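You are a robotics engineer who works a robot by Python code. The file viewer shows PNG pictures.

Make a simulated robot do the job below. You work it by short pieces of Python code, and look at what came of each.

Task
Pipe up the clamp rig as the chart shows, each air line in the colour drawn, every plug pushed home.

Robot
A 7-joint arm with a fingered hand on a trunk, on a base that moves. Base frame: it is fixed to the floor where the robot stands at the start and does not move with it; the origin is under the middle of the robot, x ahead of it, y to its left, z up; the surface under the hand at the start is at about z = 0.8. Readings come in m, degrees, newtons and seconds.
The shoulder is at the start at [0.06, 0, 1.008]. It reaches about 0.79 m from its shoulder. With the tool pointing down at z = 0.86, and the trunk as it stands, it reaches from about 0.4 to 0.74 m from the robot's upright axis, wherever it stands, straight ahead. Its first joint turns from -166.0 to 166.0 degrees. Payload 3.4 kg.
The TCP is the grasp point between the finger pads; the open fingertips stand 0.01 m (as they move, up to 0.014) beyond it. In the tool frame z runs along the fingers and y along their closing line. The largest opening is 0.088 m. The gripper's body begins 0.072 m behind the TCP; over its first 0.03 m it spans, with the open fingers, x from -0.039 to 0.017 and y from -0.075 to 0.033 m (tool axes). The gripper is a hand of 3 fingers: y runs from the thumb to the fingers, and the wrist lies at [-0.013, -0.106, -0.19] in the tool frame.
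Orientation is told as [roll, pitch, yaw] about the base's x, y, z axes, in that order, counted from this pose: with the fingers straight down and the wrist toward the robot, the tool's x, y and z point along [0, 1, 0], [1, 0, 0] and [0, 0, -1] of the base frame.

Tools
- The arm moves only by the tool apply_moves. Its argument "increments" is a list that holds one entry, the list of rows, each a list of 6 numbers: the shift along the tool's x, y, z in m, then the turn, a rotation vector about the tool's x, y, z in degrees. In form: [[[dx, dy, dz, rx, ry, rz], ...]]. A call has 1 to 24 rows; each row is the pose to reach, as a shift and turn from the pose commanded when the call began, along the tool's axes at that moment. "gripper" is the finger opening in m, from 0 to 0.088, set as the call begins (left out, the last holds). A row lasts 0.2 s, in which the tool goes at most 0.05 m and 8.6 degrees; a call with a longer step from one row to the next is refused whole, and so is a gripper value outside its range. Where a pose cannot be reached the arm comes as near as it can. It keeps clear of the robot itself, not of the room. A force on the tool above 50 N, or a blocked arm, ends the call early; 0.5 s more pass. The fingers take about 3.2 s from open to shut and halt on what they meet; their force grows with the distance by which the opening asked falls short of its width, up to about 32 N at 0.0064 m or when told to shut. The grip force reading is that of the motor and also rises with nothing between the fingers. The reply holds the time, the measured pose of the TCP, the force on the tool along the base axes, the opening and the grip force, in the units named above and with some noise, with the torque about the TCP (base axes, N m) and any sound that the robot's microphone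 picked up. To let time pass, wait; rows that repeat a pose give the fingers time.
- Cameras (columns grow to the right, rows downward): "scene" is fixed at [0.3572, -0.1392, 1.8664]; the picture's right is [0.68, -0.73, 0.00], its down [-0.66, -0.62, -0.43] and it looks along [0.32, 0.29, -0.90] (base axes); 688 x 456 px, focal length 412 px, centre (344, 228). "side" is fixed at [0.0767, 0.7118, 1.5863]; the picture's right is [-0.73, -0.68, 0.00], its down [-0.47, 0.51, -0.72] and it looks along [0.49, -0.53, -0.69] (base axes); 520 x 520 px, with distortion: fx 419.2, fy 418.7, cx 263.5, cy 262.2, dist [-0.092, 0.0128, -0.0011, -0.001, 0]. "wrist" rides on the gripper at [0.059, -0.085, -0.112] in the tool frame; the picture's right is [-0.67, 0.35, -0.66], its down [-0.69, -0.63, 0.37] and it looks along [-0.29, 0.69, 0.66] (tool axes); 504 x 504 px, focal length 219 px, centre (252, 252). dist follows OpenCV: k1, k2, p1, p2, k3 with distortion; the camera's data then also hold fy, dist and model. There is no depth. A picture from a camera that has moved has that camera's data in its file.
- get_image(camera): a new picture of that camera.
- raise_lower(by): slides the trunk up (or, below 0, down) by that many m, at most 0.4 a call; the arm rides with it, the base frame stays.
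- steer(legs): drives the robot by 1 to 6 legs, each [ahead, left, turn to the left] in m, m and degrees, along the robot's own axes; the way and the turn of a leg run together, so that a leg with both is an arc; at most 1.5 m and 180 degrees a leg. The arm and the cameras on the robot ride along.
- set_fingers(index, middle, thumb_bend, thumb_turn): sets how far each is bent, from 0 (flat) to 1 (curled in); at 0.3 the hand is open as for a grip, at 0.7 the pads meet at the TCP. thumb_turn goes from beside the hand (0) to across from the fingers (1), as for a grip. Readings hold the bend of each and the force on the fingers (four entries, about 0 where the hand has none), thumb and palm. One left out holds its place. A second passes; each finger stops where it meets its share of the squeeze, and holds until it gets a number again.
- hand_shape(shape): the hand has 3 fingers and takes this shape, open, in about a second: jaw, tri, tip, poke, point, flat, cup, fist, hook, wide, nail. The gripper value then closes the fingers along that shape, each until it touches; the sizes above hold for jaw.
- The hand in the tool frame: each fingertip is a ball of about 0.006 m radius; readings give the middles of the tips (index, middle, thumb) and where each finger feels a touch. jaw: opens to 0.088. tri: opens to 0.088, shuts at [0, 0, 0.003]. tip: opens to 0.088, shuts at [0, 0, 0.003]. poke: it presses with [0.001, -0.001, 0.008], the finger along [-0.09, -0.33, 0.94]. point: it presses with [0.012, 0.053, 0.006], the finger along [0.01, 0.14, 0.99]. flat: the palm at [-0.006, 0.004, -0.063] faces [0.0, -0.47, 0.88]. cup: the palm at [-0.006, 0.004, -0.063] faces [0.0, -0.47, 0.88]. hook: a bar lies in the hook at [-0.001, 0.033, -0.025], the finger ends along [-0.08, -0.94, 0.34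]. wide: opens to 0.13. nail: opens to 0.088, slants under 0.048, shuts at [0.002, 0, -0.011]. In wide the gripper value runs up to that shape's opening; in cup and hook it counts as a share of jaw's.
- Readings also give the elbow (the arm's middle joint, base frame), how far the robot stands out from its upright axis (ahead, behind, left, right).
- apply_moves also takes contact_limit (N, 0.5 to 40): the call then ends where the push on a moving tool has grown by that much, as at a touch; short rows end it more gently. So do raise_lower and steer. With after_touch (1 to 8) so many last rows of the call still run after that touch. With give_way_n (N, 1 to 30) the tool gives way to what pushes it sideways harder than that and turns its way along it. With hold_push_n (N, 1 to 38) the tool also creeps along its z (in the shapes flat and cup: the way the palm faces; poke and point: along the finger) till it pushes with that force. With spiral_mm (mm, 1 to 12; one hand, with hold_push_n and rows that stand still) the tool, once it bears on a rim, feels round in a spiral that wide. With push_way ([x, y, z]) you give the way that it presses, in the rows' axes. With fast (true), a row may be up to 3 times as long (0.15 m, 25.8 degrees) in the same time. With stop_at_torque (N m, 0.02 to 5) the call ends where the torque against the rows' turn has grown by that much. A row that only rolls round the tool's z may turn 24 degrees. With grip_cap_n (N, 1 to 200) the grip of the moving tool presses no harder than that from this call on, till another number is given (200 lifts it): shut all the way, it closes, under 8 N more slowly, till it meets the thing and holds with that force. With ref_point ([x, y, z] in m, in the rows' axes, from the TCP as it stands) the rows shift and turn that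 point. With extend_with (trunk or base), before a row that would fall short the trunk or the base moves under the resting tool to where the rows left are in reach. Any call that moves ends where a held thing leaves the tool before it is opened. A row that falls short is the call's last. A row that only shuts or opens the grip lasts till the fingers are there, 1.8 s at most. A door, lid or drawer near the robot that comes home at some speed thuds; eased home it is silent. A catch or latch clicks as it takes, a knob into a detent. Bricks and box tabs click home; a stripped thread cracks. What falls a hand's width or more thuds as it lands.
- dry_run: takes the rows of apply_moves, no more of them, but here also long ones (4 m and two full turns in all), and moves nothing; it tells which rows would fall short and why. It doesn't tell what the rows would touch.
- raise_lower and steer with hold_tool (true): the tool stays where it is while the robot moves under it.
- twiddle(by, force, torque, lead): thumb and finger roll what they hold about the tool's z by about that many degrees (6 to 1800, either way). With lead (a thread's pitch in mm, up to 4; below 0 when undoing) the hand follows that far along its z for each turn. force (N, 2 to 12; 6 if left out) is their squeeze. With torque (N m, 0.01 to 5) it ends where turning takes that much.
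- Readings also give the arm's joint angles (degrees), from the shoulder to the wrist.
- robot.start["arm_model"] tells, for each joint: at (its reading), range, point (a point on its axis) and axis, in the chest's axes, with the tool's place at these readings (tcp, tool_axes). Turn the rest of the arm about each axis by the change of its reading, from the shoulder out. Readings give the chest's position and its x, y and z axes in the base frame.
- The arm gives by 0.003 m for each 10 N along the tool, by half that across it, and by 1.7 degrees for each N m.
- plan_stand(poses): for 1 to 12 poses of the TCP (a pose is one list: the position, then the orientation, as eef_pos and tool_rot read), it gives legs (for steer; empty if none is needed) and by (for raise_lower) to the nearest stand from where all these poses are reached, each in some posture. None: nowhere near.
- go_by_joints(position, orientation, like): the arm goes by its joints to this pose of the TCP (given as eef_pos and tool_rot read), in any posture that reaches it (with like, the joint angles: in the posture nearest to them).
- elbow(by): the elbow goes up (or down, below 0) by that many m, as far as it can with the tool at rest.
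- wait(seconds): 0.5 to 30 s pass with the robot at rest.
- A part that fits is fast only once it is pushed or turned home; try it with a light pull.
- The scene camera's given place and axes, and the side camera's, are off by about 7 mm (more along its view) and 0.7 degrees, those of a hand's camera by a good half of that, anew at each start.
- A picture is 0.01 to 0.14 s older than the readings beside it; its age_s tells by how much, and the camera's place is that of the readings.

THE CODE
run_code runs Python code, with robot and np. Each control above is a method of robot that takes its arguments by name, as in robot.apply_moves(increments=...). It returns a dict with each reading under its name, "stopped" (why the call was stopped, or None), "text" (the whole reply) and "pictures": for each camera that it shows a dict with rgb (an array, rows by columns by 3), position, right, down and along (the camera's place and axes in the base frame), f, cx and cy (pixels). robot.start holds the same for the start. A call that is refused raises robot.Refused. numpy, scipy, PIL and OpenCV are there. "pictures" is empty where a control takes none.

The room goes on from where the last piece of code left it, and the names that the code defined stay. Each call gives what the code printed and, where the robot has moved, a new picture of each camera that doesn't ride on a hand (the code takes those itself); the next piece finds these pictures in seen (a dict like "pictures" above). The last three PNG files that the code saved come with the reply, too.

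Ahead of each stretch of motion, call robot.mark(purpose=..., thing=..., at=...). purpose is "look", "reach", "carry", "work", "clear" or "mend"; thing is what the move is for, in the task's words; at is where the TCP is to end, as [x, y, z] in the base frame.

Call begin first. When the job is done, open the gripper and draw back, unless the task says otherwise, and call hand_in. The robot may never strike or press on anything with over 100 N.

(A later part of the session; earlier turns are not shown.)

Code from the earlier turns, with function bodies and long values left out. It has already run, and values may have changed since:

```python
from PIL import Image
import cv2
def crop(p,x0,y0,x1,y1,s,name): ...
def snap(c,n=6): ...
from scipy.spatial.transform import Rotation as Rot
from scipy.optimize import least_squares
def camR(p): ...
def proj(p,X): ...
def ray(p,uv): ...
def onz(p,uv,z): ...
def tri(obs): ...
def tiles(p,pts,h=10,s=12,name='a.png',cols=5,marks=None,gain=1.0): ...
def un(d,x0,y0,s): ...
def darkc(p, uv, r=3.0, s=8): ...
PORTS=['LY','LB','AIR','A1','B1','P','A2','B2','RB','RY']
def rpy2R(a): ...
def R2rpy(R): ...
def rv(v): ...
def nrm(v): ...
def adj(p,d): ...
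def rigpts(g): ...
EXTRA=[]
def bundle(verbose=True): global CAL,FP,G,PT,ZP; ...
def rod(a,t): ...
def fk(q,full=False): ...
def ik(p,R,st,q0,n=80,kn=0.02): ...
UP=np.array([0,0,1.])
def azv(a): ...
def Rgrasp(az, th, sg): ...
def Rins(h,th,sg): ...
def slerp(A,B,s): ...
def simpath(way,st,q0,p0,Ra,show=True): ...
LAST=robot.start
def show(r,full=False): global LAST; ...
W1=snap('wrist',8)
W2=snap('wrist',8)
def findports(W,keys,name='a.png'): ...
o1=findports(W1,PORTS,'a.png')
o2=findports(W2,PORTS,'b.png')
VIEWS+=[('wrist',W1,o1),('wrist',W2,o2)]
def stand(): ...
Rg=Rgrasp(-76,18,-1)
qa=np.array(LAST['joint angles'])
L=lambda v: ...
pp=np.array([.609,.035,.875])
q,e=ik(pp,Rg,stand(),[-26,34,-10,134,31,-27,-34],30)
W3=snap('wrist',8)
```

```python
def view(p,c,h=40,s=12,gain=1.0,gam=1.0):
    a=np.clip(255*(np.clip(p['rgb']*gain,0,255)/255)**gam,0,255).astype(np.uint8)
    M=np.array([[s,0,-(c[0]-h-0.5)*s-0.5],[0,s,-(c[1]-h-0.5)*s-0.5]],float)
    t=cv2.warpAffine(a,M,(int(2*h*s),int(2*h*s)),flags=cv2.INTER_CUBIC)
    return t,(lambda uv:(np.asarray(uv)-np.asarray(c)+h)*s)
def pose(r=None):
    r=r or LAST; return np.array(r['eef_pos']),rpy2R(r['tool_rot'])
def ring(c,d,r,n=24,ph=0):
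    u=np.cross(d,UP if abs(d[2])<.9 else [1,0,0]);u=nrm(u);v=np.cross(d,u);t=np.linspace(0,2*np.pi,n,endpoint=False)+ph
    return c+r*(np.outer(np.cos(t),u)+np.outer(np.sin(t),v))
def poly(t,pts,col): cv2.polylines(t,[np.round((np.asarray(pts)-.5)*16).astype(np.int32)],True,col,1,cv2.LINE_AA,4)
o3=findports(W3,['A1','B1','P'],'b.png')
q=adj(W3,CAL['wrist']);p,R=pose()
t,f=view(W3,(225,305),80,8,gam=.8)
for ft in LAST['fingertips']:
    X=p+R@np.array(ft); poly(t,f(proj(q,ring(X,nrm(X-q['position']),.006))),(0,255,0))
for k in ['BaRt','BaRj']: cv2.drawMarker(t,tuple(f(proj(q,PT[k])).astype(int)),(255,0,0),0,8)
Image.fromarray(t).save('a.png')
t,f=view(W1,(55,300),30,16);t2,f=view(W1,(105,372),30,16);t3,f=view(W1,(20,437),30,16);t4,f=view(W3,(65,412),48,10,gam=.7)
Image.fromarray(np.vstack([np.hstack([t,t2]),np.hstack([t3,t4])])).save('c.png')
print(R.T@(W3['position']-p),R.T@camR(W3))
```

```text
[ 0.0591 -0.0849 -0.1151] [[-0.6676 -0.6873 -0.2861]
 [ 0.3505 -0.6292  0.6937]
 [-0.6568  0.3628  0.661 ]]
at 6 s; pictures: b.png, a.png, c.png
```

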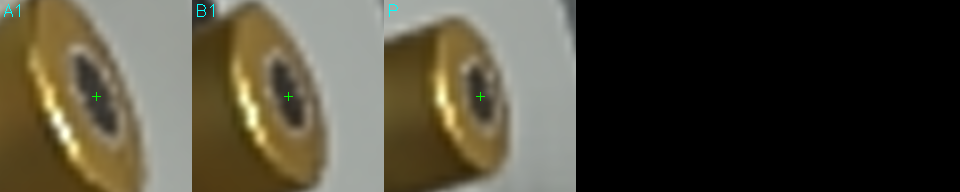

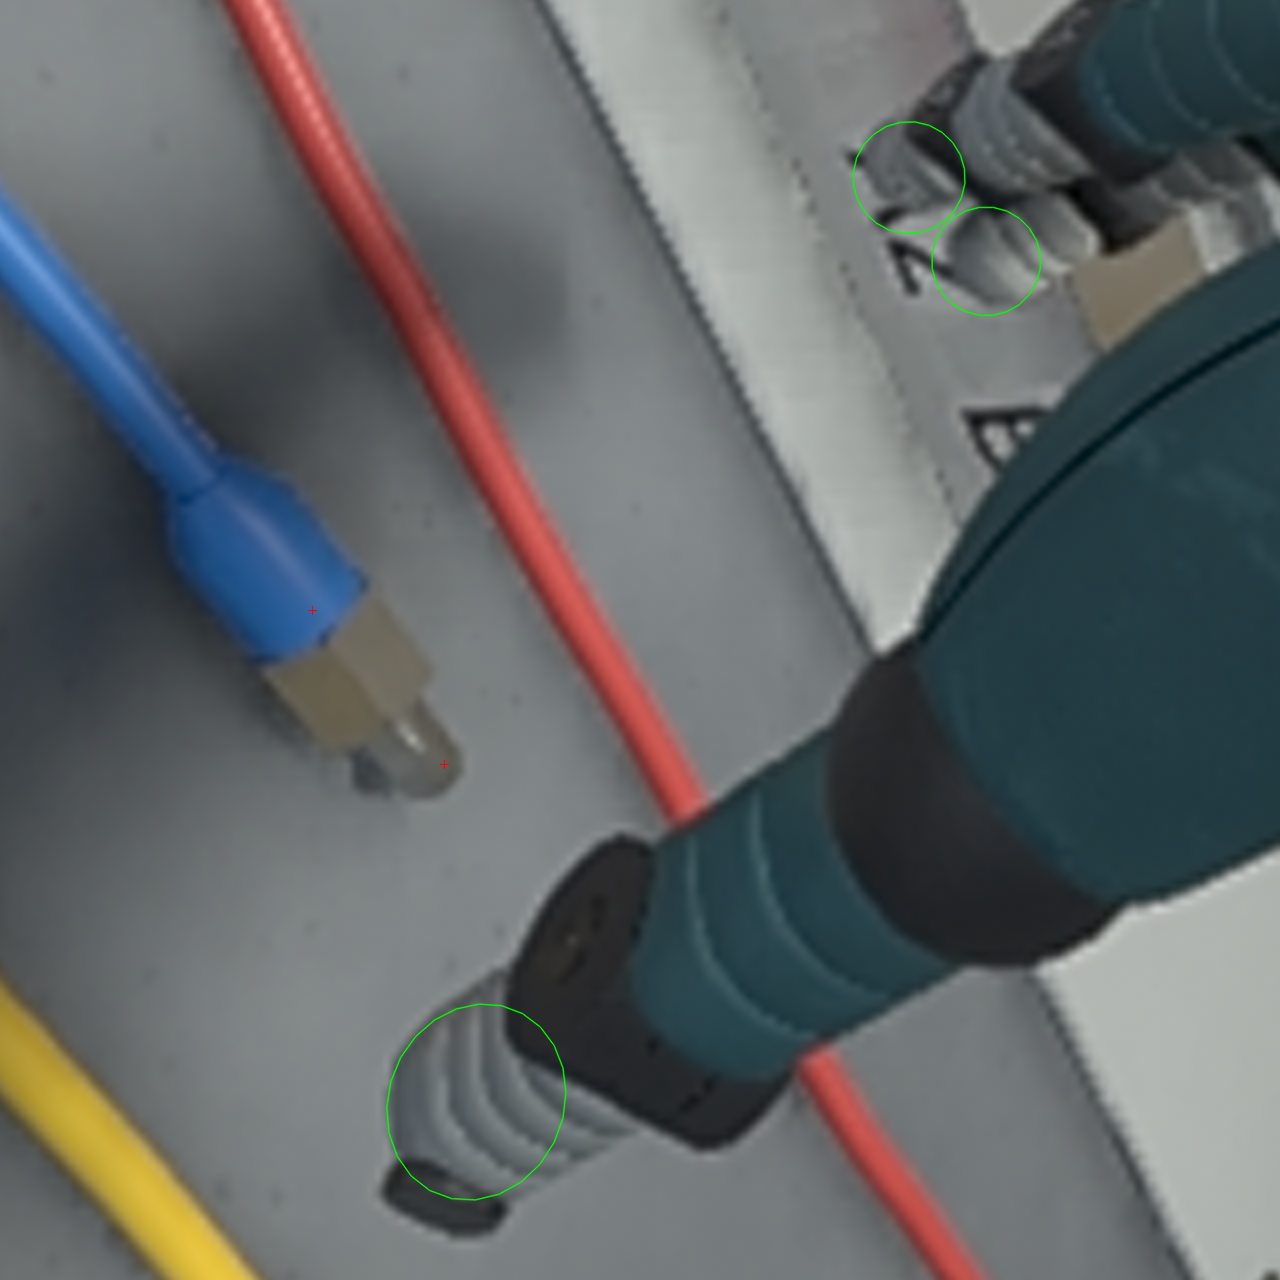

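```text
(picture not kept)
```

```python
VIEWS.append(('wrist',W3,o3))
_p,_R=pose(); FT=np.array([_p+_R@np.array(f) for f in LAST['fingertips']]); FTuv=proj(adj(W3,CAL['wrist']),FT)+np.array([[.5,-.5],[.5,-.5],[0,0]])
EXTRA.append(lambda cal,pts,zp:(proj(adj(W3,cal['wrist']),FT)-FTuv)/1.0)
o1.update(BaRt=np.array([822/16+25,592/16+270]),BaRb=np.array([212/16+25,345/16+270]),YaRt=np.array([780/16+75,622/16+342]),YaRb=np.array([305/16+75,362/16+342]),YbRt=np.array([622/16-10,(1530-960)/16+407]))
o3.update(BaRb=np.array([200/8+145,480/8+225]),BaRt=np.array([428/8+145,767/8+225]))
bundle()
q=adj(W3,CAL['wrist']); g=lambda x,y:np.array([(x-960)/10+17,(y-960)/10+364])
def r_(x):
    j=np.r_[x[:2],ZP]; d=azv(x[2]); n=np.cross(UP,d); Rh,Lh,ph=x[3:6]
    c=lambda a,s:j+d*s+Rh*(np.cos(np.radians(a+ph))*n+np.sin(np.radians(a+ph))*UP)
    return np.ravel(proj(q,np.array([c(60,0),c(120,0),c(60,Lh),c(120,Lh),c(0,0),c(180,0),c(0,Lh),c(180,Lh)]))-np.array([g(1555,1415),g(1398,1578),g(1727,1555),g(1585,1722),g(1585,1310),g(1275,1630),g(1738,1435),g(1458,1757)]))
s=least_squares(r_,[.516,.024,-82,.008,.014,0],x_scale='jac'); print(s.x,s.fun)
DIM=dict(rs=.0067,lc=.013,lb=.020,rb=.0037,rh=.003,Rh=s.x[3],Lh=s.x[4],rn=.0035,Lt=.028)
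def hull(q,rings): return cv2.convexHull(proj(q,np.vstack(rings)).astype(np.float32))[:,0]
def plughulls(q,j,d):
    D=DIM
    return [hull(q,[ring(j,d,D['rs']),ring(j-d*D['lc'],d,D['rs']),ring(j-d*D['lb'],d,D['rb'])]),
      hull(q,[ring(j-d*D['lb'],d,D['rh']),ring(j-d*.036,d,D['rh'])]),
      hull(q,[ring(j,d,D['Rh'],6),ring(j+d*D['Lh'],d,D['Rh'],6)]),
      hull(q,[ring(j+d*D['Lh'],d,D['rn']),ring(j+d*(D['Lt']-.0015),d,D['rn']),ring(j+d*D['Lt'],d,D['rn']-.001)])]
def overlay(q,j,d,size=640,span=.04,gam=.8,extra=None,draw=True):
    c=proj(q,j); h=max(np.linalg.norm(proj(q,ring(j,nrm(j-q['position']),span*.8))-c,axis=1).max(),14); h=min(h,120); s=size/2/h
    t,f=view(q,c,h,s+1e-9,gam=gam); t=np.ascontiguousarray(t[:size,:size])
    if draw:
        for H in plughulls(q,j,d): poly(t,f(H),(0,255,0))
    for E in (extra or []): poly(t,f(proj(q,E)),(255,0,255))
    return t
jb=np.r_[s.x[:2],ZP]; da=nrm((PT['BaRt']-PT['BaRb'])*[1,1,0]); ja=PT['BaRb']+da*.02
print(PT['BaRt'],PT['BaRb'],np.linalg.norm(PT['BaRt']-PT['BaRb']))
Image.fromarray(np.hstack([overlay(q,jb,azv(s.x[2]),span=.02),overlay(q,ja,da,span=.03)])).save('a.png')
```

```text
0 scene 35 rms 0.28 {}
1 side 34 rms 0.18 {}
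2 wrist 20 rms 0.16 {}
3 wrist 13 rms 0.17 {}
4 wrist 8 rms 0.06 {}
5 wrist 5 rms 0.26 {}
extra [ 0.0395  0.1347  0.0563  0.1901  0.02   -0.0973]
scene [-1.6566  2.3809 11.4787] [-0.1535  0.078   0.3257] sd [2.5731 2.8318 2.0961]
side [0.8465 1.6548 5.7275] [ 0.0036  0.2499 -0.3116] sd [2.5804 2.2084 2.8828]
wrist [ 1.5646 -0.1442 -1.3011] [-0.149  -0.4231 -0.4998] sd [0.5001 0.6424 1.2277]
G [ 0.7407  0.0821  0.1177  0.8679  0.8721  0.8674  0.8063  0.1099  0.0599  0.1504  0.2071  0.106   0.1505 -0.087   0.0004  0.3082  0.2051 -0.0402  0.446
 -0.3252] sd [1.0137 0.8513 2.4881 0.9885] zplug 0.8074056653797905
[  0.5138   0.0237 -83.0364   0.008    0.0136   0.6351] [ 0.3163  0.1778  0.2072  0.5317 -0.1114 -0.2941 -0.1582 -0.4159 -0.247  -0.2538 -0.3604 -0.3529  0.2487  0.5151  0.1159  0.1035]
[0.6148 0.0018 0.8063] [0.6042 0.048  0.8076] 0.04747887877431727
at 6 s; pictures: a.png
```

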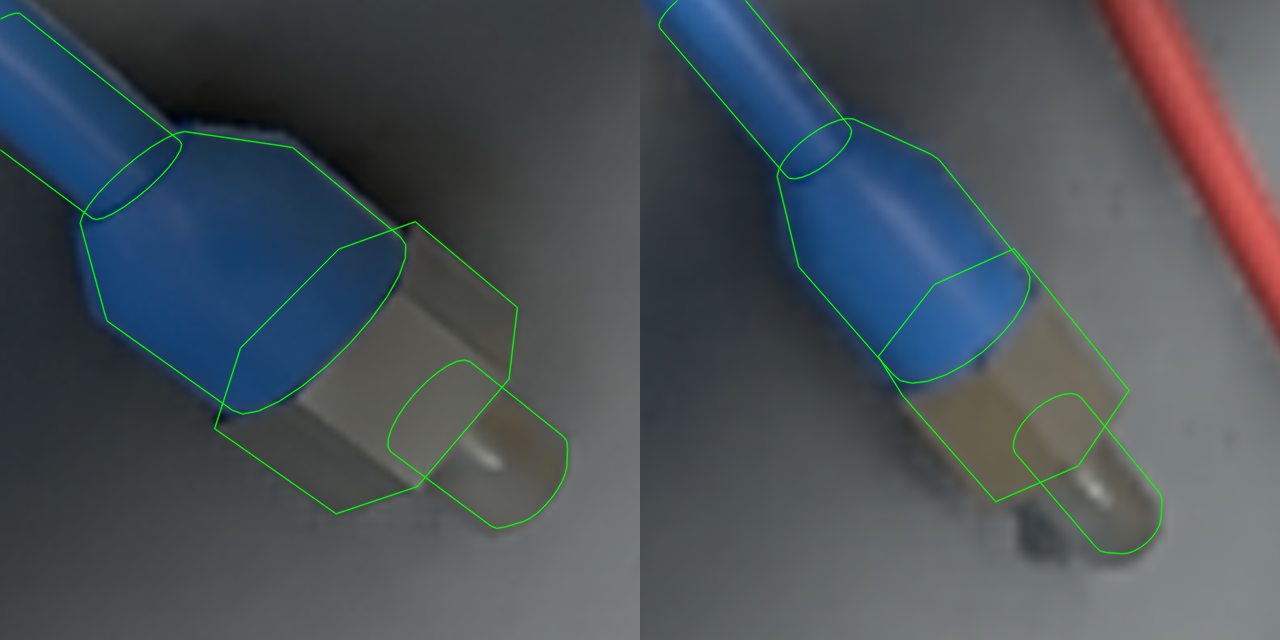

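```python
DIM=dict(rs=.007,lc=.014,lb=.020,rb=.004,rh=.0035,Rh=.008,Lh=.014,rn=.0037,Lt=.029)
def cscore(a,col):
    a=a.astype(float); r,g,b=a[...,0],a[...,1],a[...,2]; s=r+g+b+25
    if col=='B': return np.minimum((b-r)/s/.20,(b-g)/s/.10)
    if col=='Y': return np.minimum((g-b)/s/.16,(r-b)/s/.20)
    if col=='R': return (r-g)/s/.19
def sdist(H,pts):
    A=H;B=np.roll(H,-1,0);E=B-A; w=pts[:,None]-A; t=np.clip((w*E).sum(-1)/((E*E).sum(-1)+1e-12),0,1)
    d=np.linalg.norm(w-t[...,None]*E,axis=-1).min(1); cr=E[:,0]*w[...,1]-E[:,1]*w[...,0]
    return np.where((cr>=0).all(1)|(cr<=0).all(1),-d,d)
def hull(q,rings):
    u=proj(q,np.vstack(rings)); return u[cv2.convexHull(u.astype(np.float32),returnPoints=False)[:,0]]
def contour(q,j,col,span=.05):
    c=proj(q,j); h=min(130,max(16,np.linalg.norm(proj(q,ring(j,nrm(j-q['position']),span))-c,axis=1).max()))
    t,f=view(q,c,h,4); m=(cscore(cv2.GaussianBlur(t,(0,0),1.5),col)>1).astype(np.uint8)
    cs=[k[:,0] for k in cv2.findContours(m,cv2.RETR_EXTERNAL,cv2.CHAIN_APPROX_NONE)[0] if len(k)>40]
    u=np.vstack(cs)[::3]; u=u[(u>1).all(1)&(u<len(m)-2).all(1)]
    return (u+.5)/4-h+c
def mres(q,j,d,u):
    H=plughulls(q,j,d); r=np.minimum(sdist(H[0],u),sdist(H[1],u))
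    if (q['position']-j)@d>0: r=np.maximum(r,-sdist(H[2],u))
    return r
def fitplug(qs,col,j0,d0,flat=True,z=.807,excl=None,gates=(.009,.005,.003,.002),sp=.01,sd=.3):
    U=[contour(q,j0,col) for q in qs]
    if excl: U=[u[~excl(u)] if i==0 else u for i,u in enumerate(U)]
    u1=nrm(np.cross(d0,UP if abs(d0[2])<.9 else [1,0,0]));u2=np.cross(d0,u1); x=np.zeros(5)
    un_=lambda x:(j0+x[:3]*1e-3,nrm(d0+(u1*x[3]+u2*x[4])*.02))
    for gate in gates:
        j,d=un_(x); V=[]
        for q,u in zip(qs,U):
            k=q['f']/((j-q['position'])@q['along']); H=plughulls(q,j,d)
            near=np.minimum(sdist(H[0],u),sdist(hull(q,[ring(j,d,.0035),ring(j-d*(.034-gate*1.5),d,.0035)]),u))<gate*k+.4
            V.append(u[near&(abs(mres(q,j,d,u))<gate*k+.4)])
        def res(x):
            j,d=un_(x); r=[mres(q,j,d,v) for q,v in zip(qs,V) if len(v)]
            r.append([(j[2]-z)/.00003,d[2]/.002] if flat else []); r.append(x[:3]*1e-3/sp); r.append(x[3:]*.02/sd)
            return np.concatenate(r)
        s=least_squares(res,x,loss='soft_l1',f_scale=.4,diff_step=None); x=s.x
    j,d=un_(x); print('fit',j,'az %.1f el %.1f'%(azof(d),np.degrees(np.arcsin(d[2]))),'n',[len(v) for v in V],'rms %.2f'%np.sqrt(np.mean(s.fun**2))); return j,d
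def azof(d): return np.degrees(np.arctan2(d[1],d[0]))
def cam(c,n=6): p=snap(c,n); q=adj(p,CAL[c]); q['raw']=p; return q
from scipy.interpolate import PchipInterpolator,CubicSpline
from scipy.spatial.transform import RotationSpline
def traj(way,v=.035,w=7.5,start=None,ease=True):
    W=[start or pose()]+[(np.array(p,float),R) for p,R in way]
    Ps=np.array([a for a,_ in W]); Rs=Rot.from_matrix([b for _,b in W])
    seg=np.maximum(np.linalg.norm(np.diff(Ps,axis=0),axis=1)/v,np.degrees((Rs[1:]*Rs[:-1].inv()).magnitude())/w)+1e-3
    T=np.r_[0,np.cumsum(seg)]; tt=np.linspace(0,T[-1],600)
    Qs=Rs.as_quat()
    for i in range(1,len(Qs)):
        if Qs[i]@Qs[i-1]<0: Qs[i]*=-1
    fp=PchipInterpolator(T,Ps); fq=PchipInterpolator(T,Qs)
    p=fp(tt);r=Rot.from_quat(fq(tt)); c=np.r_[0,np.cumsum(np.maximum(np.linalg.norm(np.diff(p,axis=0),axis=1)/v,np.degrees((r[1:]*r[:-1].inv()).magnitude())/w))]
    n=1
    while True:
        k=np.arange(n); st=np.minimum(1,np.minimum(k+1,n-k)/3.) if ease else np.ones(n)
        if st.sum()>=c[-1]: break
        n+=1
    ts=np.interp(np.cumsum(st)/st.sum()*c[-1],c,tt)
    return list(zip(fp(ts),Rot.from_quat(fq(ts)).as_matrix()))
CMD=[pp.copy(),Rg.copy()]
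def torows(T,ref):
    p0,Ra=ref; return [L(np.r_[Ra.T@(p-p0),np.degrees(Rot.from_matrix(Ra.T@R).as_rotvec())]) for p,R in T]
def move(way,v=.035,w=7.5,ease=True,hold=0,**kw):
    T=traj(way,v,w,tuple(CMD),ease); T+=[T[-1]]*hold; k=int(np.ceil(len(T)/24)); m=int(np.ceil(len(T)/k))
    for i in range(0,len(T),m):
        r=robot.apply_moves(increments=[torows(T[i:i+m],CMD)],**kw); show(r); CMD[:]=T[i:i+m][-1]
        if r['stopped']: CMD[:]=pose(); break
    p,R=pose(); print('rows',len(T),'off cmd mm',(p-CMD[0])*1000,'deg',np.degrees(Rot.from_matrix(R@CMD[1].T).as_rotvec()))
    return r
def dry(way,**kw):
    T=traj(way,start=tuple(CMD),**kw); idx=np.unique(np.linspace(0,len(T)-1,min(24,len(T))).round().astype(int))
    print(len(T),robot.dry_run(increments=[torows([T[i] for i in idx],CMD)])['text'])
q=adj(W3,CAL['wrist'])
j,d=fitplug([q],'B',ja,da); j2,d2=fitplug([adj(W1,CAL['wrist'])],'B',ja,da); fitplug([q,adj(W1,CAL['wrist'])],'B',ja,da,flat=False)
Image.fromarray(np.hstack([overlay(q,j,d),overlay(adj(W1,CAL['wrist']),j,d)])).save('a.png')
Rg=Rgrasp(azof(d),18,-1)
dry([(j+[0,0,.005],Rg),(j+[0,0,.06],Rg),((.76,.03,1.0),slerp(Rg,Rins(55,18,-1),.6)),(PT['RB']+[0,0,.06],Rins(55,18,-1)),(PT['RB']+[0,0,.015],Rins(55,18,-1))])
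```

```text
fit [0.6082 0.0284 0.807 ] az -77.9 el 0.0 n [110] rms 0.33
fit [0.6095 0.0287 0.807 ] az -78.5 el 0.0 n [86] rms 0.58
fit [0.6089 0.0273 0.8065] az -83.0 el 10.1 n [110, 81] rms 0.47
21 every row is in reach
fingertips at the last pose, as now bent (base frame): [[0.942, -0.012, 0.891], [0.941, -0.015, 0.878], [0.86, 0.043, 0.887]]
at 6 s; pictures: scene, side, a.png
```

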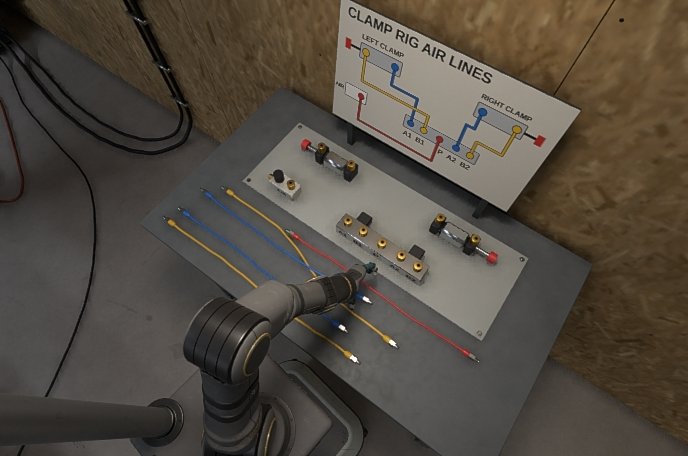

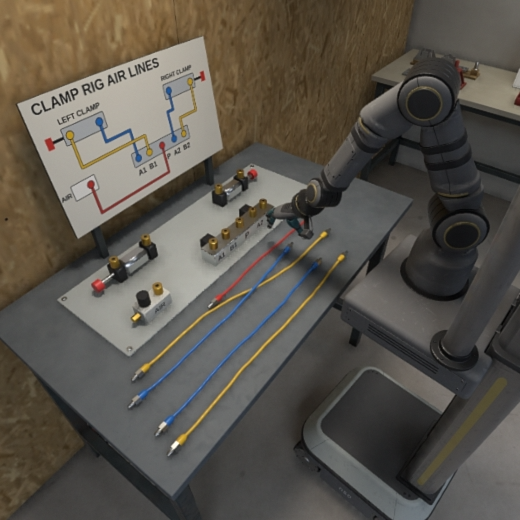

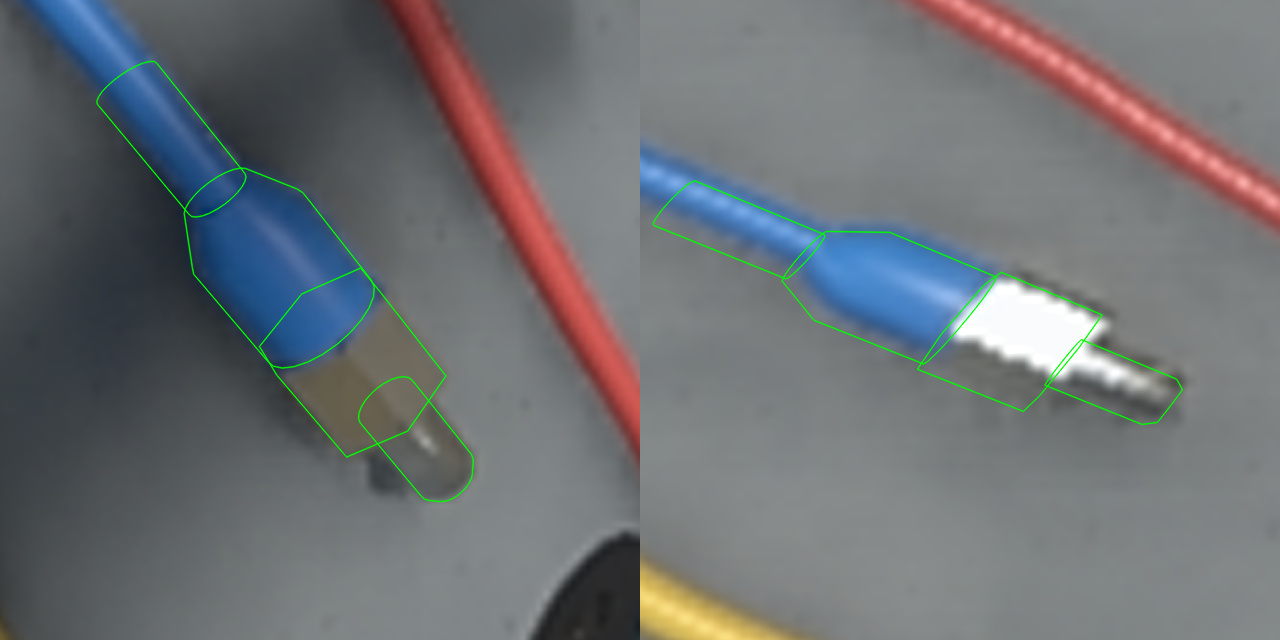

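```python
def gpos(j,d,R,z,back=.002):
    p=j-d*back-R@np.array([-.002,0,.005]); p[2]=z; return p
def tips():
    p,R=pose(); return np.array([p+R@np.array(f) for f in LAST['fingertips']])
robot.mark(purpose='reach',thing='blue air line plug',at=L(gpos(j,d,Rg,.814)))
move([(gpos(j,d,Rg,.82),Rg)],v=.0065,gripper=.028)
print(LAST['fingertips'],tips())
move([(gpos(j,d,Rg,.810),Rg)],v=.0015,ease=False,contact_limit=3)
print(LAST['text'],tips())
q=cam('wrist'); j1,d1=fitplug([q],'B',j,d)
Image.fromarray(overlay(q,j,d,900)).save('a.png')
```

```text
eef_pos: [0.6059, 0.0347, 0.8201] | tool_rot: [-18.1, -0.3, 12.3] | contact_force: [1.1, -0.3, -0.5] | torque: [0.02, 0.01, -0.02] | grip_width: 0.0263 | gripper_force: 0.0 | finger forces: [0.0, 0.0, 0.0, 0.1, 0.0, 0.0] | joint angles: [-25.6, 30.7, -9.4, 134.9, 33.1, -25.8, -34.3] | joints allow a turn about the tool's z of: [330.0, -230.0] | stopped: None
rows 11 off cmd mm [-1.1465  0.9583  0.1   ] deg [-0.0343 -0.3144  0.2009]
[[0.0054, 0.0203, 0.0021], [-0.0084, 0.0182, 0.0028], [-0.0005, -0.0207, 0.0034]] [[0.6248 0.0434 0.8165]
 [0.6256 0.0299 0.8201]
 [0.586  0.0288 0.8169]]
eef_pos: [0.6069, 0.0339, 0.812] | tool_rot: [-18.0, -0.4, 12.3] | contact_force: [-1.0, 0.0, 1.7] | torque: [0.01, -0.04, 0.02] | grip_width: 0.0263 | gripper_force: 0.0 | finger forces: [2.5, 0.1, 0.0, 0.0, 0.0, 0.0] | touch: [[0.0085, 0.0209, 0.01], -, -] | joint angles: [-24.9, 32.8, -8.6, 134.1, 32.1, -27.1, -33.0] | joints allow a turn about the tool's z of: [330.0, -230.0] | stopped: None
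rows 7 off cmd mm [-0.1465  0.1583  2.    ] deg [ 0.0845 -0.391   0.2011]
clock: 9.7
eef_pos: [0.6069, 0.0339, 0.812]
tool_rot: [-18.0, -0.4, 12.3]
contact_force: [-1.0, 0.0, 1.7]
torque: [0.01, -0.04, 0.02]
grip_width: 0.0263
gripper_force: 0.0
shape: jaw
bend: [0.58, 0.58, 0.58, 1.0]
finger forces: [2.5, 0.1, 0.0, 0.0, 0.0, 0.0]
fingertips: [[0.0054, 0.0203, 0.0021], [-0.0084, 0.0182, 0.0028], [-0.0005, -0.0207, 0.0034]]
touch: [[0.0085, 0.0209, 0.01], -, -]
joint angles: [-24.9, 32.8, -8.6, 134.1, 32.1, -27.1, -33.0]
elbow: [0.3889, 0.0503, 1.2876]
joints allow a turn about the tool's z of: [330.0, -230.0]
trunk travel left (down, up): [-0.561, 0.029]
robot x, y, heading: [0.1738, -0.0185, 0.2]
stands out: [0.489, 0.265, 0.254, 0.253]
chest position: [0.1694, -0.0194, 1.0874]
chest axes: [[1.0, 0.0, 0.0004], [0.0, 1.0, -0.0007], [-0.0004, 0.0007, 1.0]] [[0.6258 0.0426 0.8085]
 [0.6266 0.0291 0.8121]
 [0.587  0.028  0.8088]]
fit [0.608  0.0301 0.807 ] az -77.7 el 0.0 n [137] rms 0.39
at 10 s; pictures: scene, side, a.png
```

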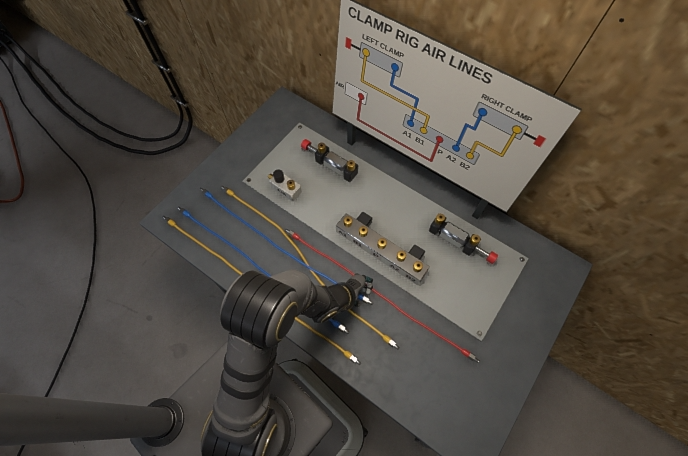

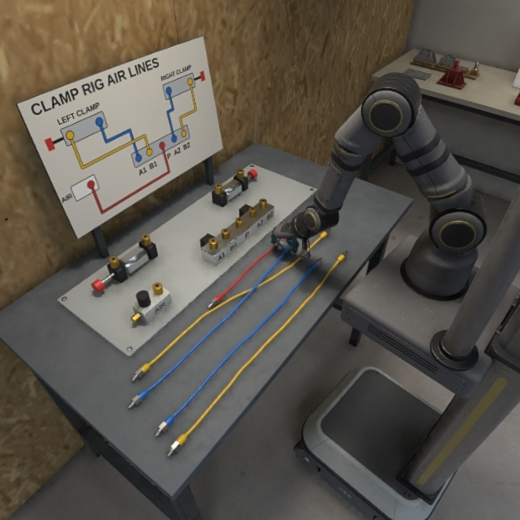

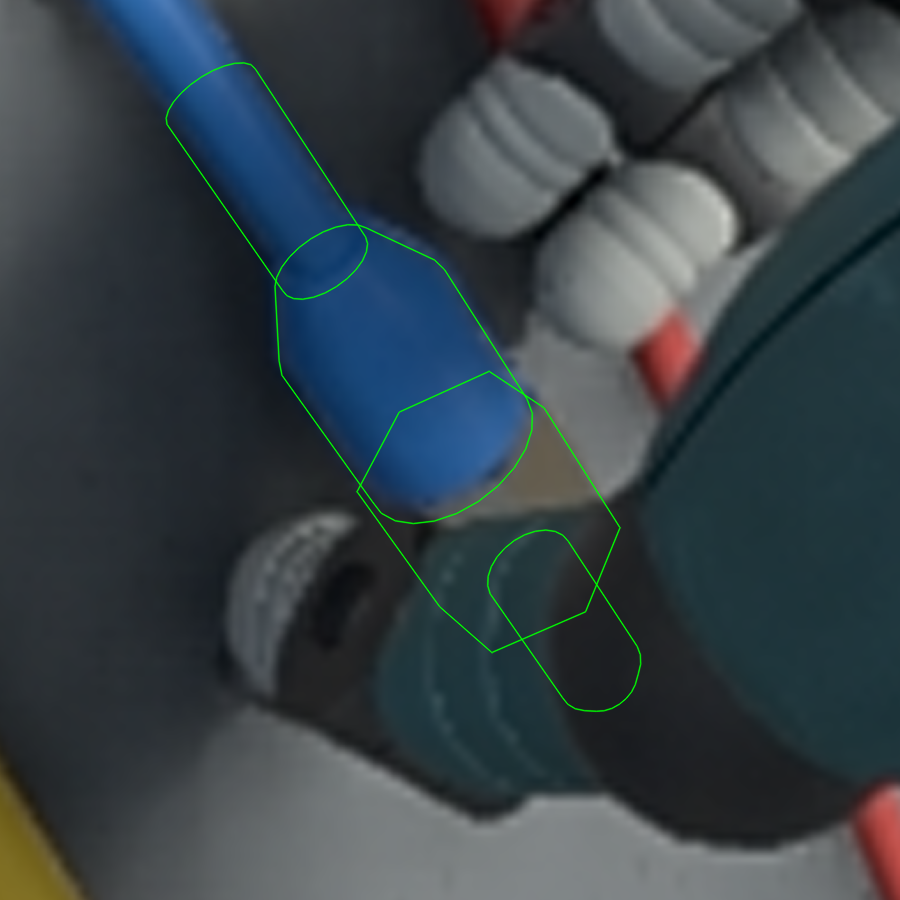

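```python
def still(n,**kw): return show(robot.apply_moves(increments=[[[0.]*6]*n],**kw))
r=still(2,gripper=0.0); print(r['text'],tips())
q=cam('wrist'); j1,d1=fitplug([q],'B',j,d)
Image.fromarray(overlay(q,j1,d1,900)).save('a.png')
```

```text
eef_pos: [0.6085, 0.0342, 0.812] | tool_rot: [-18.1, -0.1, 12.3] | contact_force: [1.8, 0.9, 6.9] | mean force: [1.73, 0.38, 5.05] | torque: [0.01, -0.04, 0.0] | grip_width: 0.0073 | gripper_force: 5.9 | finger forces: [6.1, 4.4, 0.0, 0.1, 7.3, 0.1] | touch: [[0.006, 0.0107, 0.0068], [-0.009, 0.0067, 0.006], [0.0003, -0.0072, 0.0052]] | joint angles: [-25.0, 32.6, -8.7, 133.8, 32.3, -26.3, -33.3] | joints allow a turn about the tool's z of: [330.0, -230.0] | stopped: None
clock: 11.1
eef_pos: [0.6085, 0.0342, 0.812]
tool_rot: [-18.1, -0.1, 12.3]
contact_force: [1.8, 0.9, 6.9]
mean force: [1.73, 0.38, 5.05]
torque: [0.01, -0.04, 0.0]
grip_width: 0.0073
gripper_force: 5.9
shape: jaw
bend: [0.63, 0.66, 0.67, 1.0]
finger forces: [6.1, 4.4, 0.0, 0.1, 7.3, 0.1]
fingertips: [[0.0054, 0.0128, 0.0035], [-0.0083, 0.0101, 0.0033], [-0.0001, -0.0115, 0.0031]]
touch: [[0.006, 0.0107, 0.0068], [-0.009, 0.0067, 0.006], [0.0003, -0.0072, 0.0052]]
joint angles: [-25.0, 32.6, -8.7, 133.8, 32.3, -26.3, -33.3]
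elbow: [0.386, 0.0476, 1.2911]
joints allow a turn about the tool's z of: [330.0, -230.0]
trunk travel left (down, up): [-0.561, 0.029]
robot x, y, heading: [0.1738, -0.0185, 0.2]
stands out: [0.482, 0.265, 0.254, 0.253]
chest position: [0.1692, -0.0192, 1.0873]
chest axes: [[1.0, 0.0001, 0.0006], [-0.0001, 1.0, -0.0009], [-0.0006, 0.0009, 1.0]] [[0.6202 0.0409 0.807 ]
 [0.6203 0.0276 0.8115]
 [0.5975 0.0307 0.8091]]
fit [0.6089 0.0312 0.807 ] az -78.5 el 0.0 n [112] rms 0.72
at 11 s; pictures: scene, side, a.png
```

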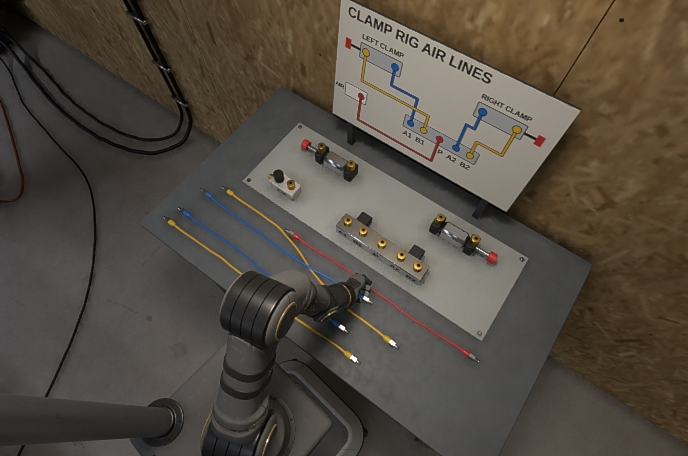

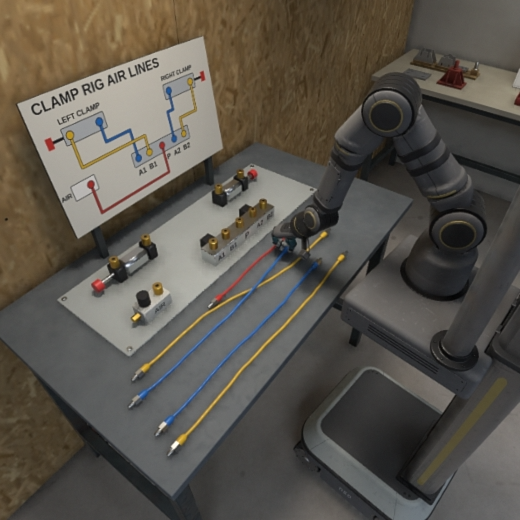

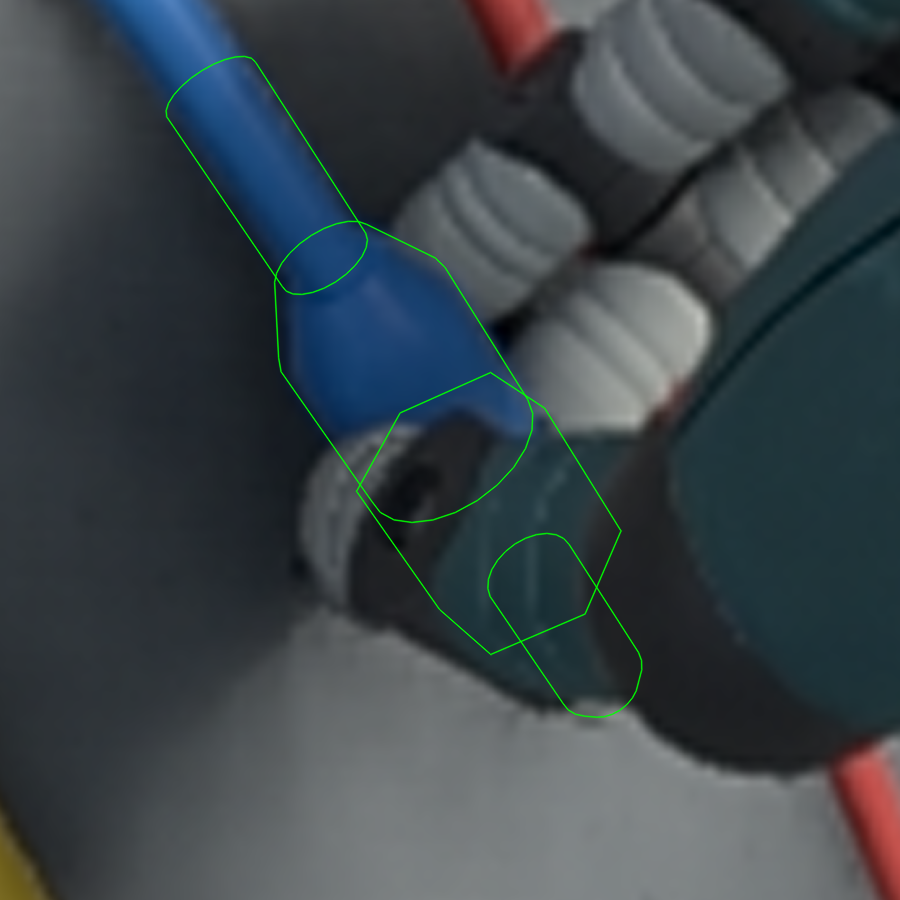

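```python
robot.mark(purpose='carry',thing='blue air line plug to the right clamp',at=L(PT['RB']+[0,0,.017]))
move([(CMD[0]+[0,0,.04],Rg)],v=.012); print(LAST['text'])
def inhand(col,j0t,d0t,names=('wrist','scene','side'),fit=True,**kw):
    p,R=pose(); Q=[cam(c) for c in names]; j,d=p+R@j0t,R@d0t
    if fit: j,d=fitplug(Q[:1],col,j,d,flat=False,sp=.002,sd=.1,gates=(.004,.002,.0015),**kw)
    print('in hand',R.T@(j-p),R.T@d)
    Image.fromarray(np.vstack([np.hstack([overlay(q,j,d,480,draw=dr) for q in Q]) for dr in (1,0)])).save('a.png')
    return R.T@(j-p),R.T@d,Q
jt0=Rg.T@(np.array([.6085,.0295,.807])-[.6085,.0342,.812]); dt0=Rg.T@d; print(jt0,dt0)
jt,dt,Q=inhand('B',jt0,dt0)
```

```text
eef_pos: [0.6069, 0.0348, 0.8513] | tool_rot: [-18.0, 0.3, 12.3] | contact_force: [-0.2, 0.2, 0.3] | torque: [-0.04, 0.03, 0.03] | grip_width: 0.0008 | gripper_force: 0.1 | finger forces: [0.0, 0.1, 0.0, 0.1, 0.0, 0.1] | joint angles: [-30.2, 24.0, -14.2, 136.1, 39.7, -20.0, -41.4] | joints allow a turn about the tool's z of: [330.0, -230.0] | stopped in row 6: the held thing left the tool; the commanded pose is now the measured one | stopped: stopped in row 6: the held thing left the tool; the commanded pose is now the measured one
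rows 6 off cmd mm [0. 0. 0.] deg [0. 0. 0.]
clock: 12.6
eef_pos: [0.6069, 0.0348, 0.8513]
tool_rot: [-18.0, 0.3, 12.3]
contact_force: [-0.2, 0.2, 0.3]
torque: [-0.04, 0.03, 0.03]
grip_width: 0.0008
gripper_force: 0.1
shape: jaw
bend: [0.69, 0.7, 0.71, 1.0]
finger forces: [0.0, 0.1, 0.0, 0.1, 0.0, 0.1]
fingertips: [[0.0048, 0.0082, 0.0027], [-0.0106, 0.0039, 0.0026], [-0.0006, -0.0061, 0.0016]]
joint angles: [-30.2, 24.0, -14.2, 136.1, 39.7, -20.0, -41.4]
elbow: [0.351, 0.0402, 1.3133]
joints allow a turn about the tool's z of: [330.0, -230.0]
trunk travel left (down, up): [-0.561, 0.029]
robot x, y, heading: [0.1738, -0.0185, 0.2]
stands out: [0.477, 0.265, 0.254, 0.253]
chest position: [0.1694, -0.0194, 1.0873]
chest axes: [[1.0, 0.0, 0.0004], [0.0, 1.0, -0.0007], [-0.0004, 0.0007, 1.0]]
stopped in row 6: the held thing left the tool; the commanded pose is now the measured one
[-0.0028 -0.001   0.0062] [-0.9511 -0.      0.309 ]
fit [0.6069 0.0301 0.8463] az -77.7 el 0.0 n [0] rms 0.00
in hand [-0.0028 -0.001   0.0062] [-0.9511 -0.      0.309 ]
at 13 s; pictures: scene, side, a.png
```

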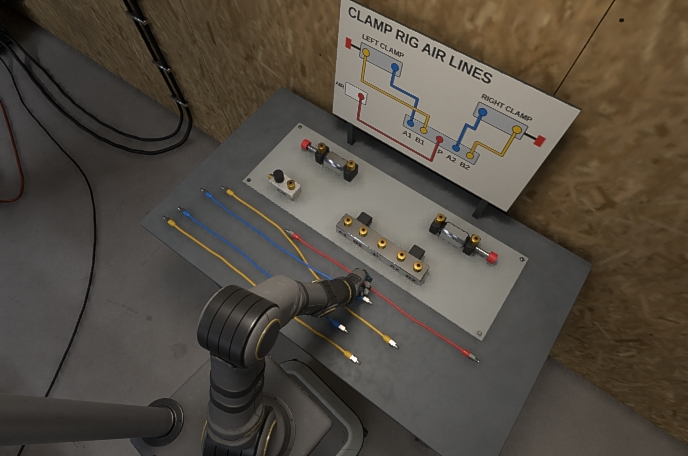

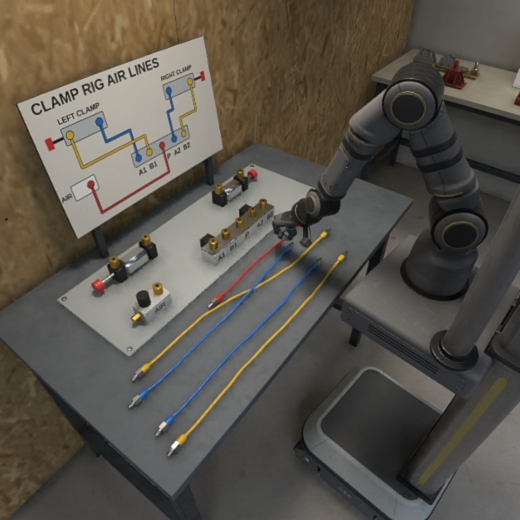

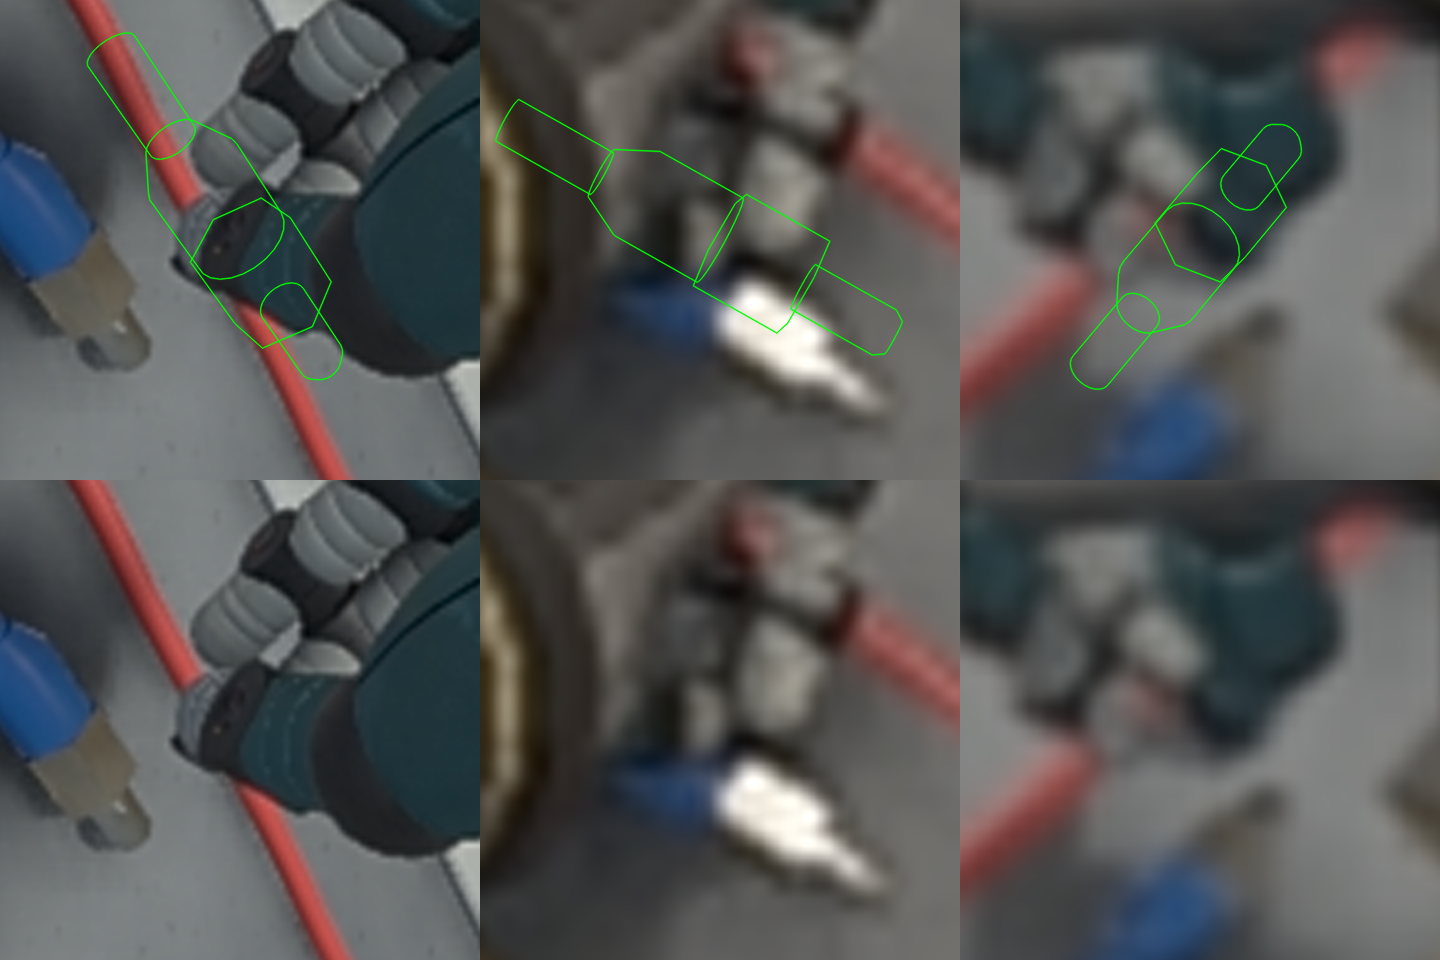

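```python
j,d=fitplug([Q[0]],'B',j,d)
robot.mark(purpose='mend',thing='blue air line plug',at=L(j))
show(robot.hand_shape(shape='nail'),True)
q=cam('wrist'); crop(q,130,180,400,450,3.5,'a.png')
```

```text
fit [0.6077 0.0289 0.807 ] az -80.0 el 0.0 n [121] rms 0.40
clock: 13.5
eef_pos: [0.607, 0.0349, 0.8511]
tool_rot: [-18.0, 0.3, 12.3]
contact_force: [0.0, -0.3, 0.4]
torque: [-0.01, -0.02, 0.02]
grip_width: 0.0805
gripper_force: 0.0
shape: nail
bend: [0.32, 0.92, 0.33, 0.98]
finger forces: [0.1, 0.1, 0.0, 0.0, 0.0, 0.0]
fingertips: [[0.0011, 0.0473, 0.003], [-0.0073, -0.0036, -0.0383], [-0.0006, -0.0474, 0.0022]]
joint angles: [-30.3, 24.0, -14.2, 136.1, 39.8, -20.0, -41.5]
elbow: [0.3547, 0.0423, 1.3147]
trunk travel left (down, up): [-0.561, 0.029]
robot x, y, heading: [0.1738, -0.0185, 0.2]
stands out: [0.492, 0.265, 0.254, 0.253]
chest position: [0.1695, -0.0194, 1.0873]
chest axes: [[1.0, 0.0, 0.0003], [0.0, 1.0, -0.0007], [-0.0003, 0.0007, 1.0]]
at 16 s; pictures: scene, side, a.png
```

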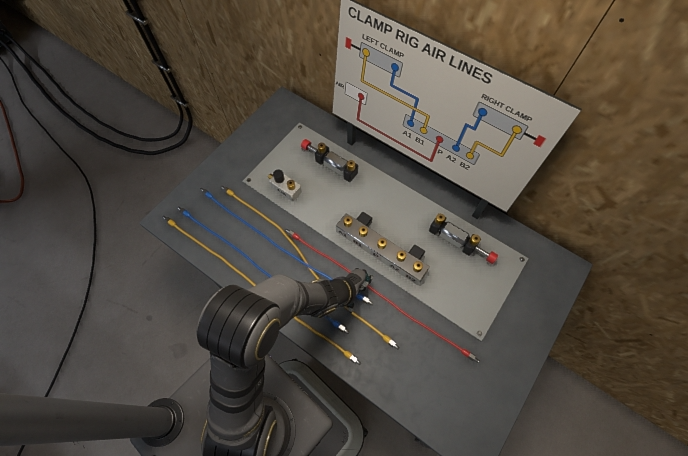

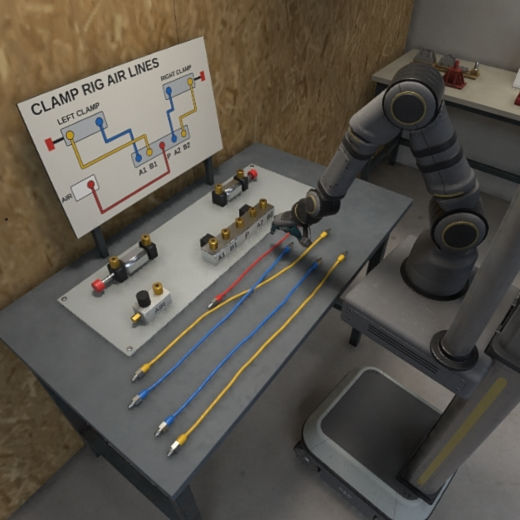

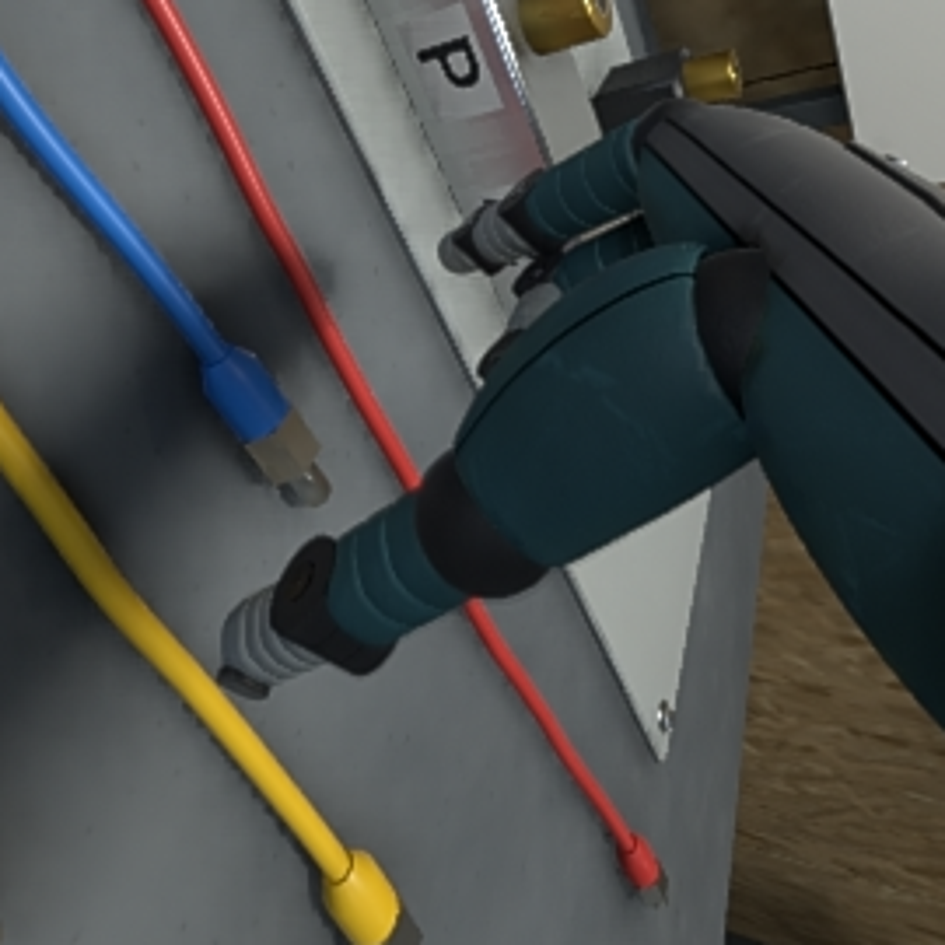

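```python
Rg=Rgrasp(azof(d),18,-1)
def npos(j,d,R,hz,fw=.004,mid=np.array([.001,0,-.009])):
    t=j+d*fw; t[2]=.800+hz; return t-R@mid
move([(npos(j,d,Rg,.022),Rg)],v=.005,gripper=.026); print(LAST['text'],tips())
q=cam('wrist'); j1,d1=fitplug([q],'B',j,d)
Image.fromarray(overlay(q,j1,d1,900)).save('a.png')
```

```text
eef_pos: [0.6097, 0.02, 0.8122] | tool_rot: [-17.9, -0.3, 10.2] | contact_force: [0.0, 0.3, 0.3] | torque: [0.01, 0.02, 0.01] | grip_width: 0.0258 | gripper_force: 0.0 | finger forces: [0.0, 0.0, 0.0, 0.1, 0.0, 0.0] | joint angles: [-23.5, 32.5, -9.4, 134.1, 31.5, -26.3, -32.2] | joints allow a turn about the tool's z of: [330.0, -230.0] | stopped: None
rows 10 off cmd mm [ 0.6663 -1.3046 -1.5495] deg [ 0.1511 -0.2778  0.1864]
clock: 20.7
eef_pos: [0.6097, 0.02, 0.8122]
tool_rot: [-17.9, -0.3, 10.2]
contact_force: [0.0, 0.3, 0.3]
torque: [0.01, 0.02, 0.01]
grip_width: 0.0258
gripper_force: 0.0
shape: nail
bend: [0.7, 0.93, 0.5, 1.0]
finger forces: [0.0, 0.0, 0.0, 0.1, 0.0, 0.0]
fingertips: [[0.0017, 0.0191, -0.012], [-0.0078, -0.0032, -0.0392], [0.0004, -0.0193, -0.0113]]
joint angles: [-23.5, 32.5, -9.4, 134.1, 31.5, -26.3, -32.2]
elbow: [0.3883, 0.0415, 1.2891]
joints allow a turn about the tool's z of: [330.0, -230.0]
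trunk travel left (down, up): [-0.561, 0.029]
robot x, y, heading: [0.1738, -0.0185, 0.2]
stands out: [0.49, 0.265, 0.254, 0.253]
chest position: [0.1696, -0.0194, 1.0873]
chest axes: [[1.0, 0.0, 0.0002], [0.0, 1.0, -0.0007], [-0.0002, 0.0007, 1.0]] [[0.6275 0.0286 0.8232]
 [0.6055 0.0239 0.8519]
 [0.59   0.0204 0.8227]]
fit [0.6072 0.0289 0.807 ] az -80.7 el 0.0 n [140] rms 0.48
at 21 s; pictures: scene, side, a.png
```

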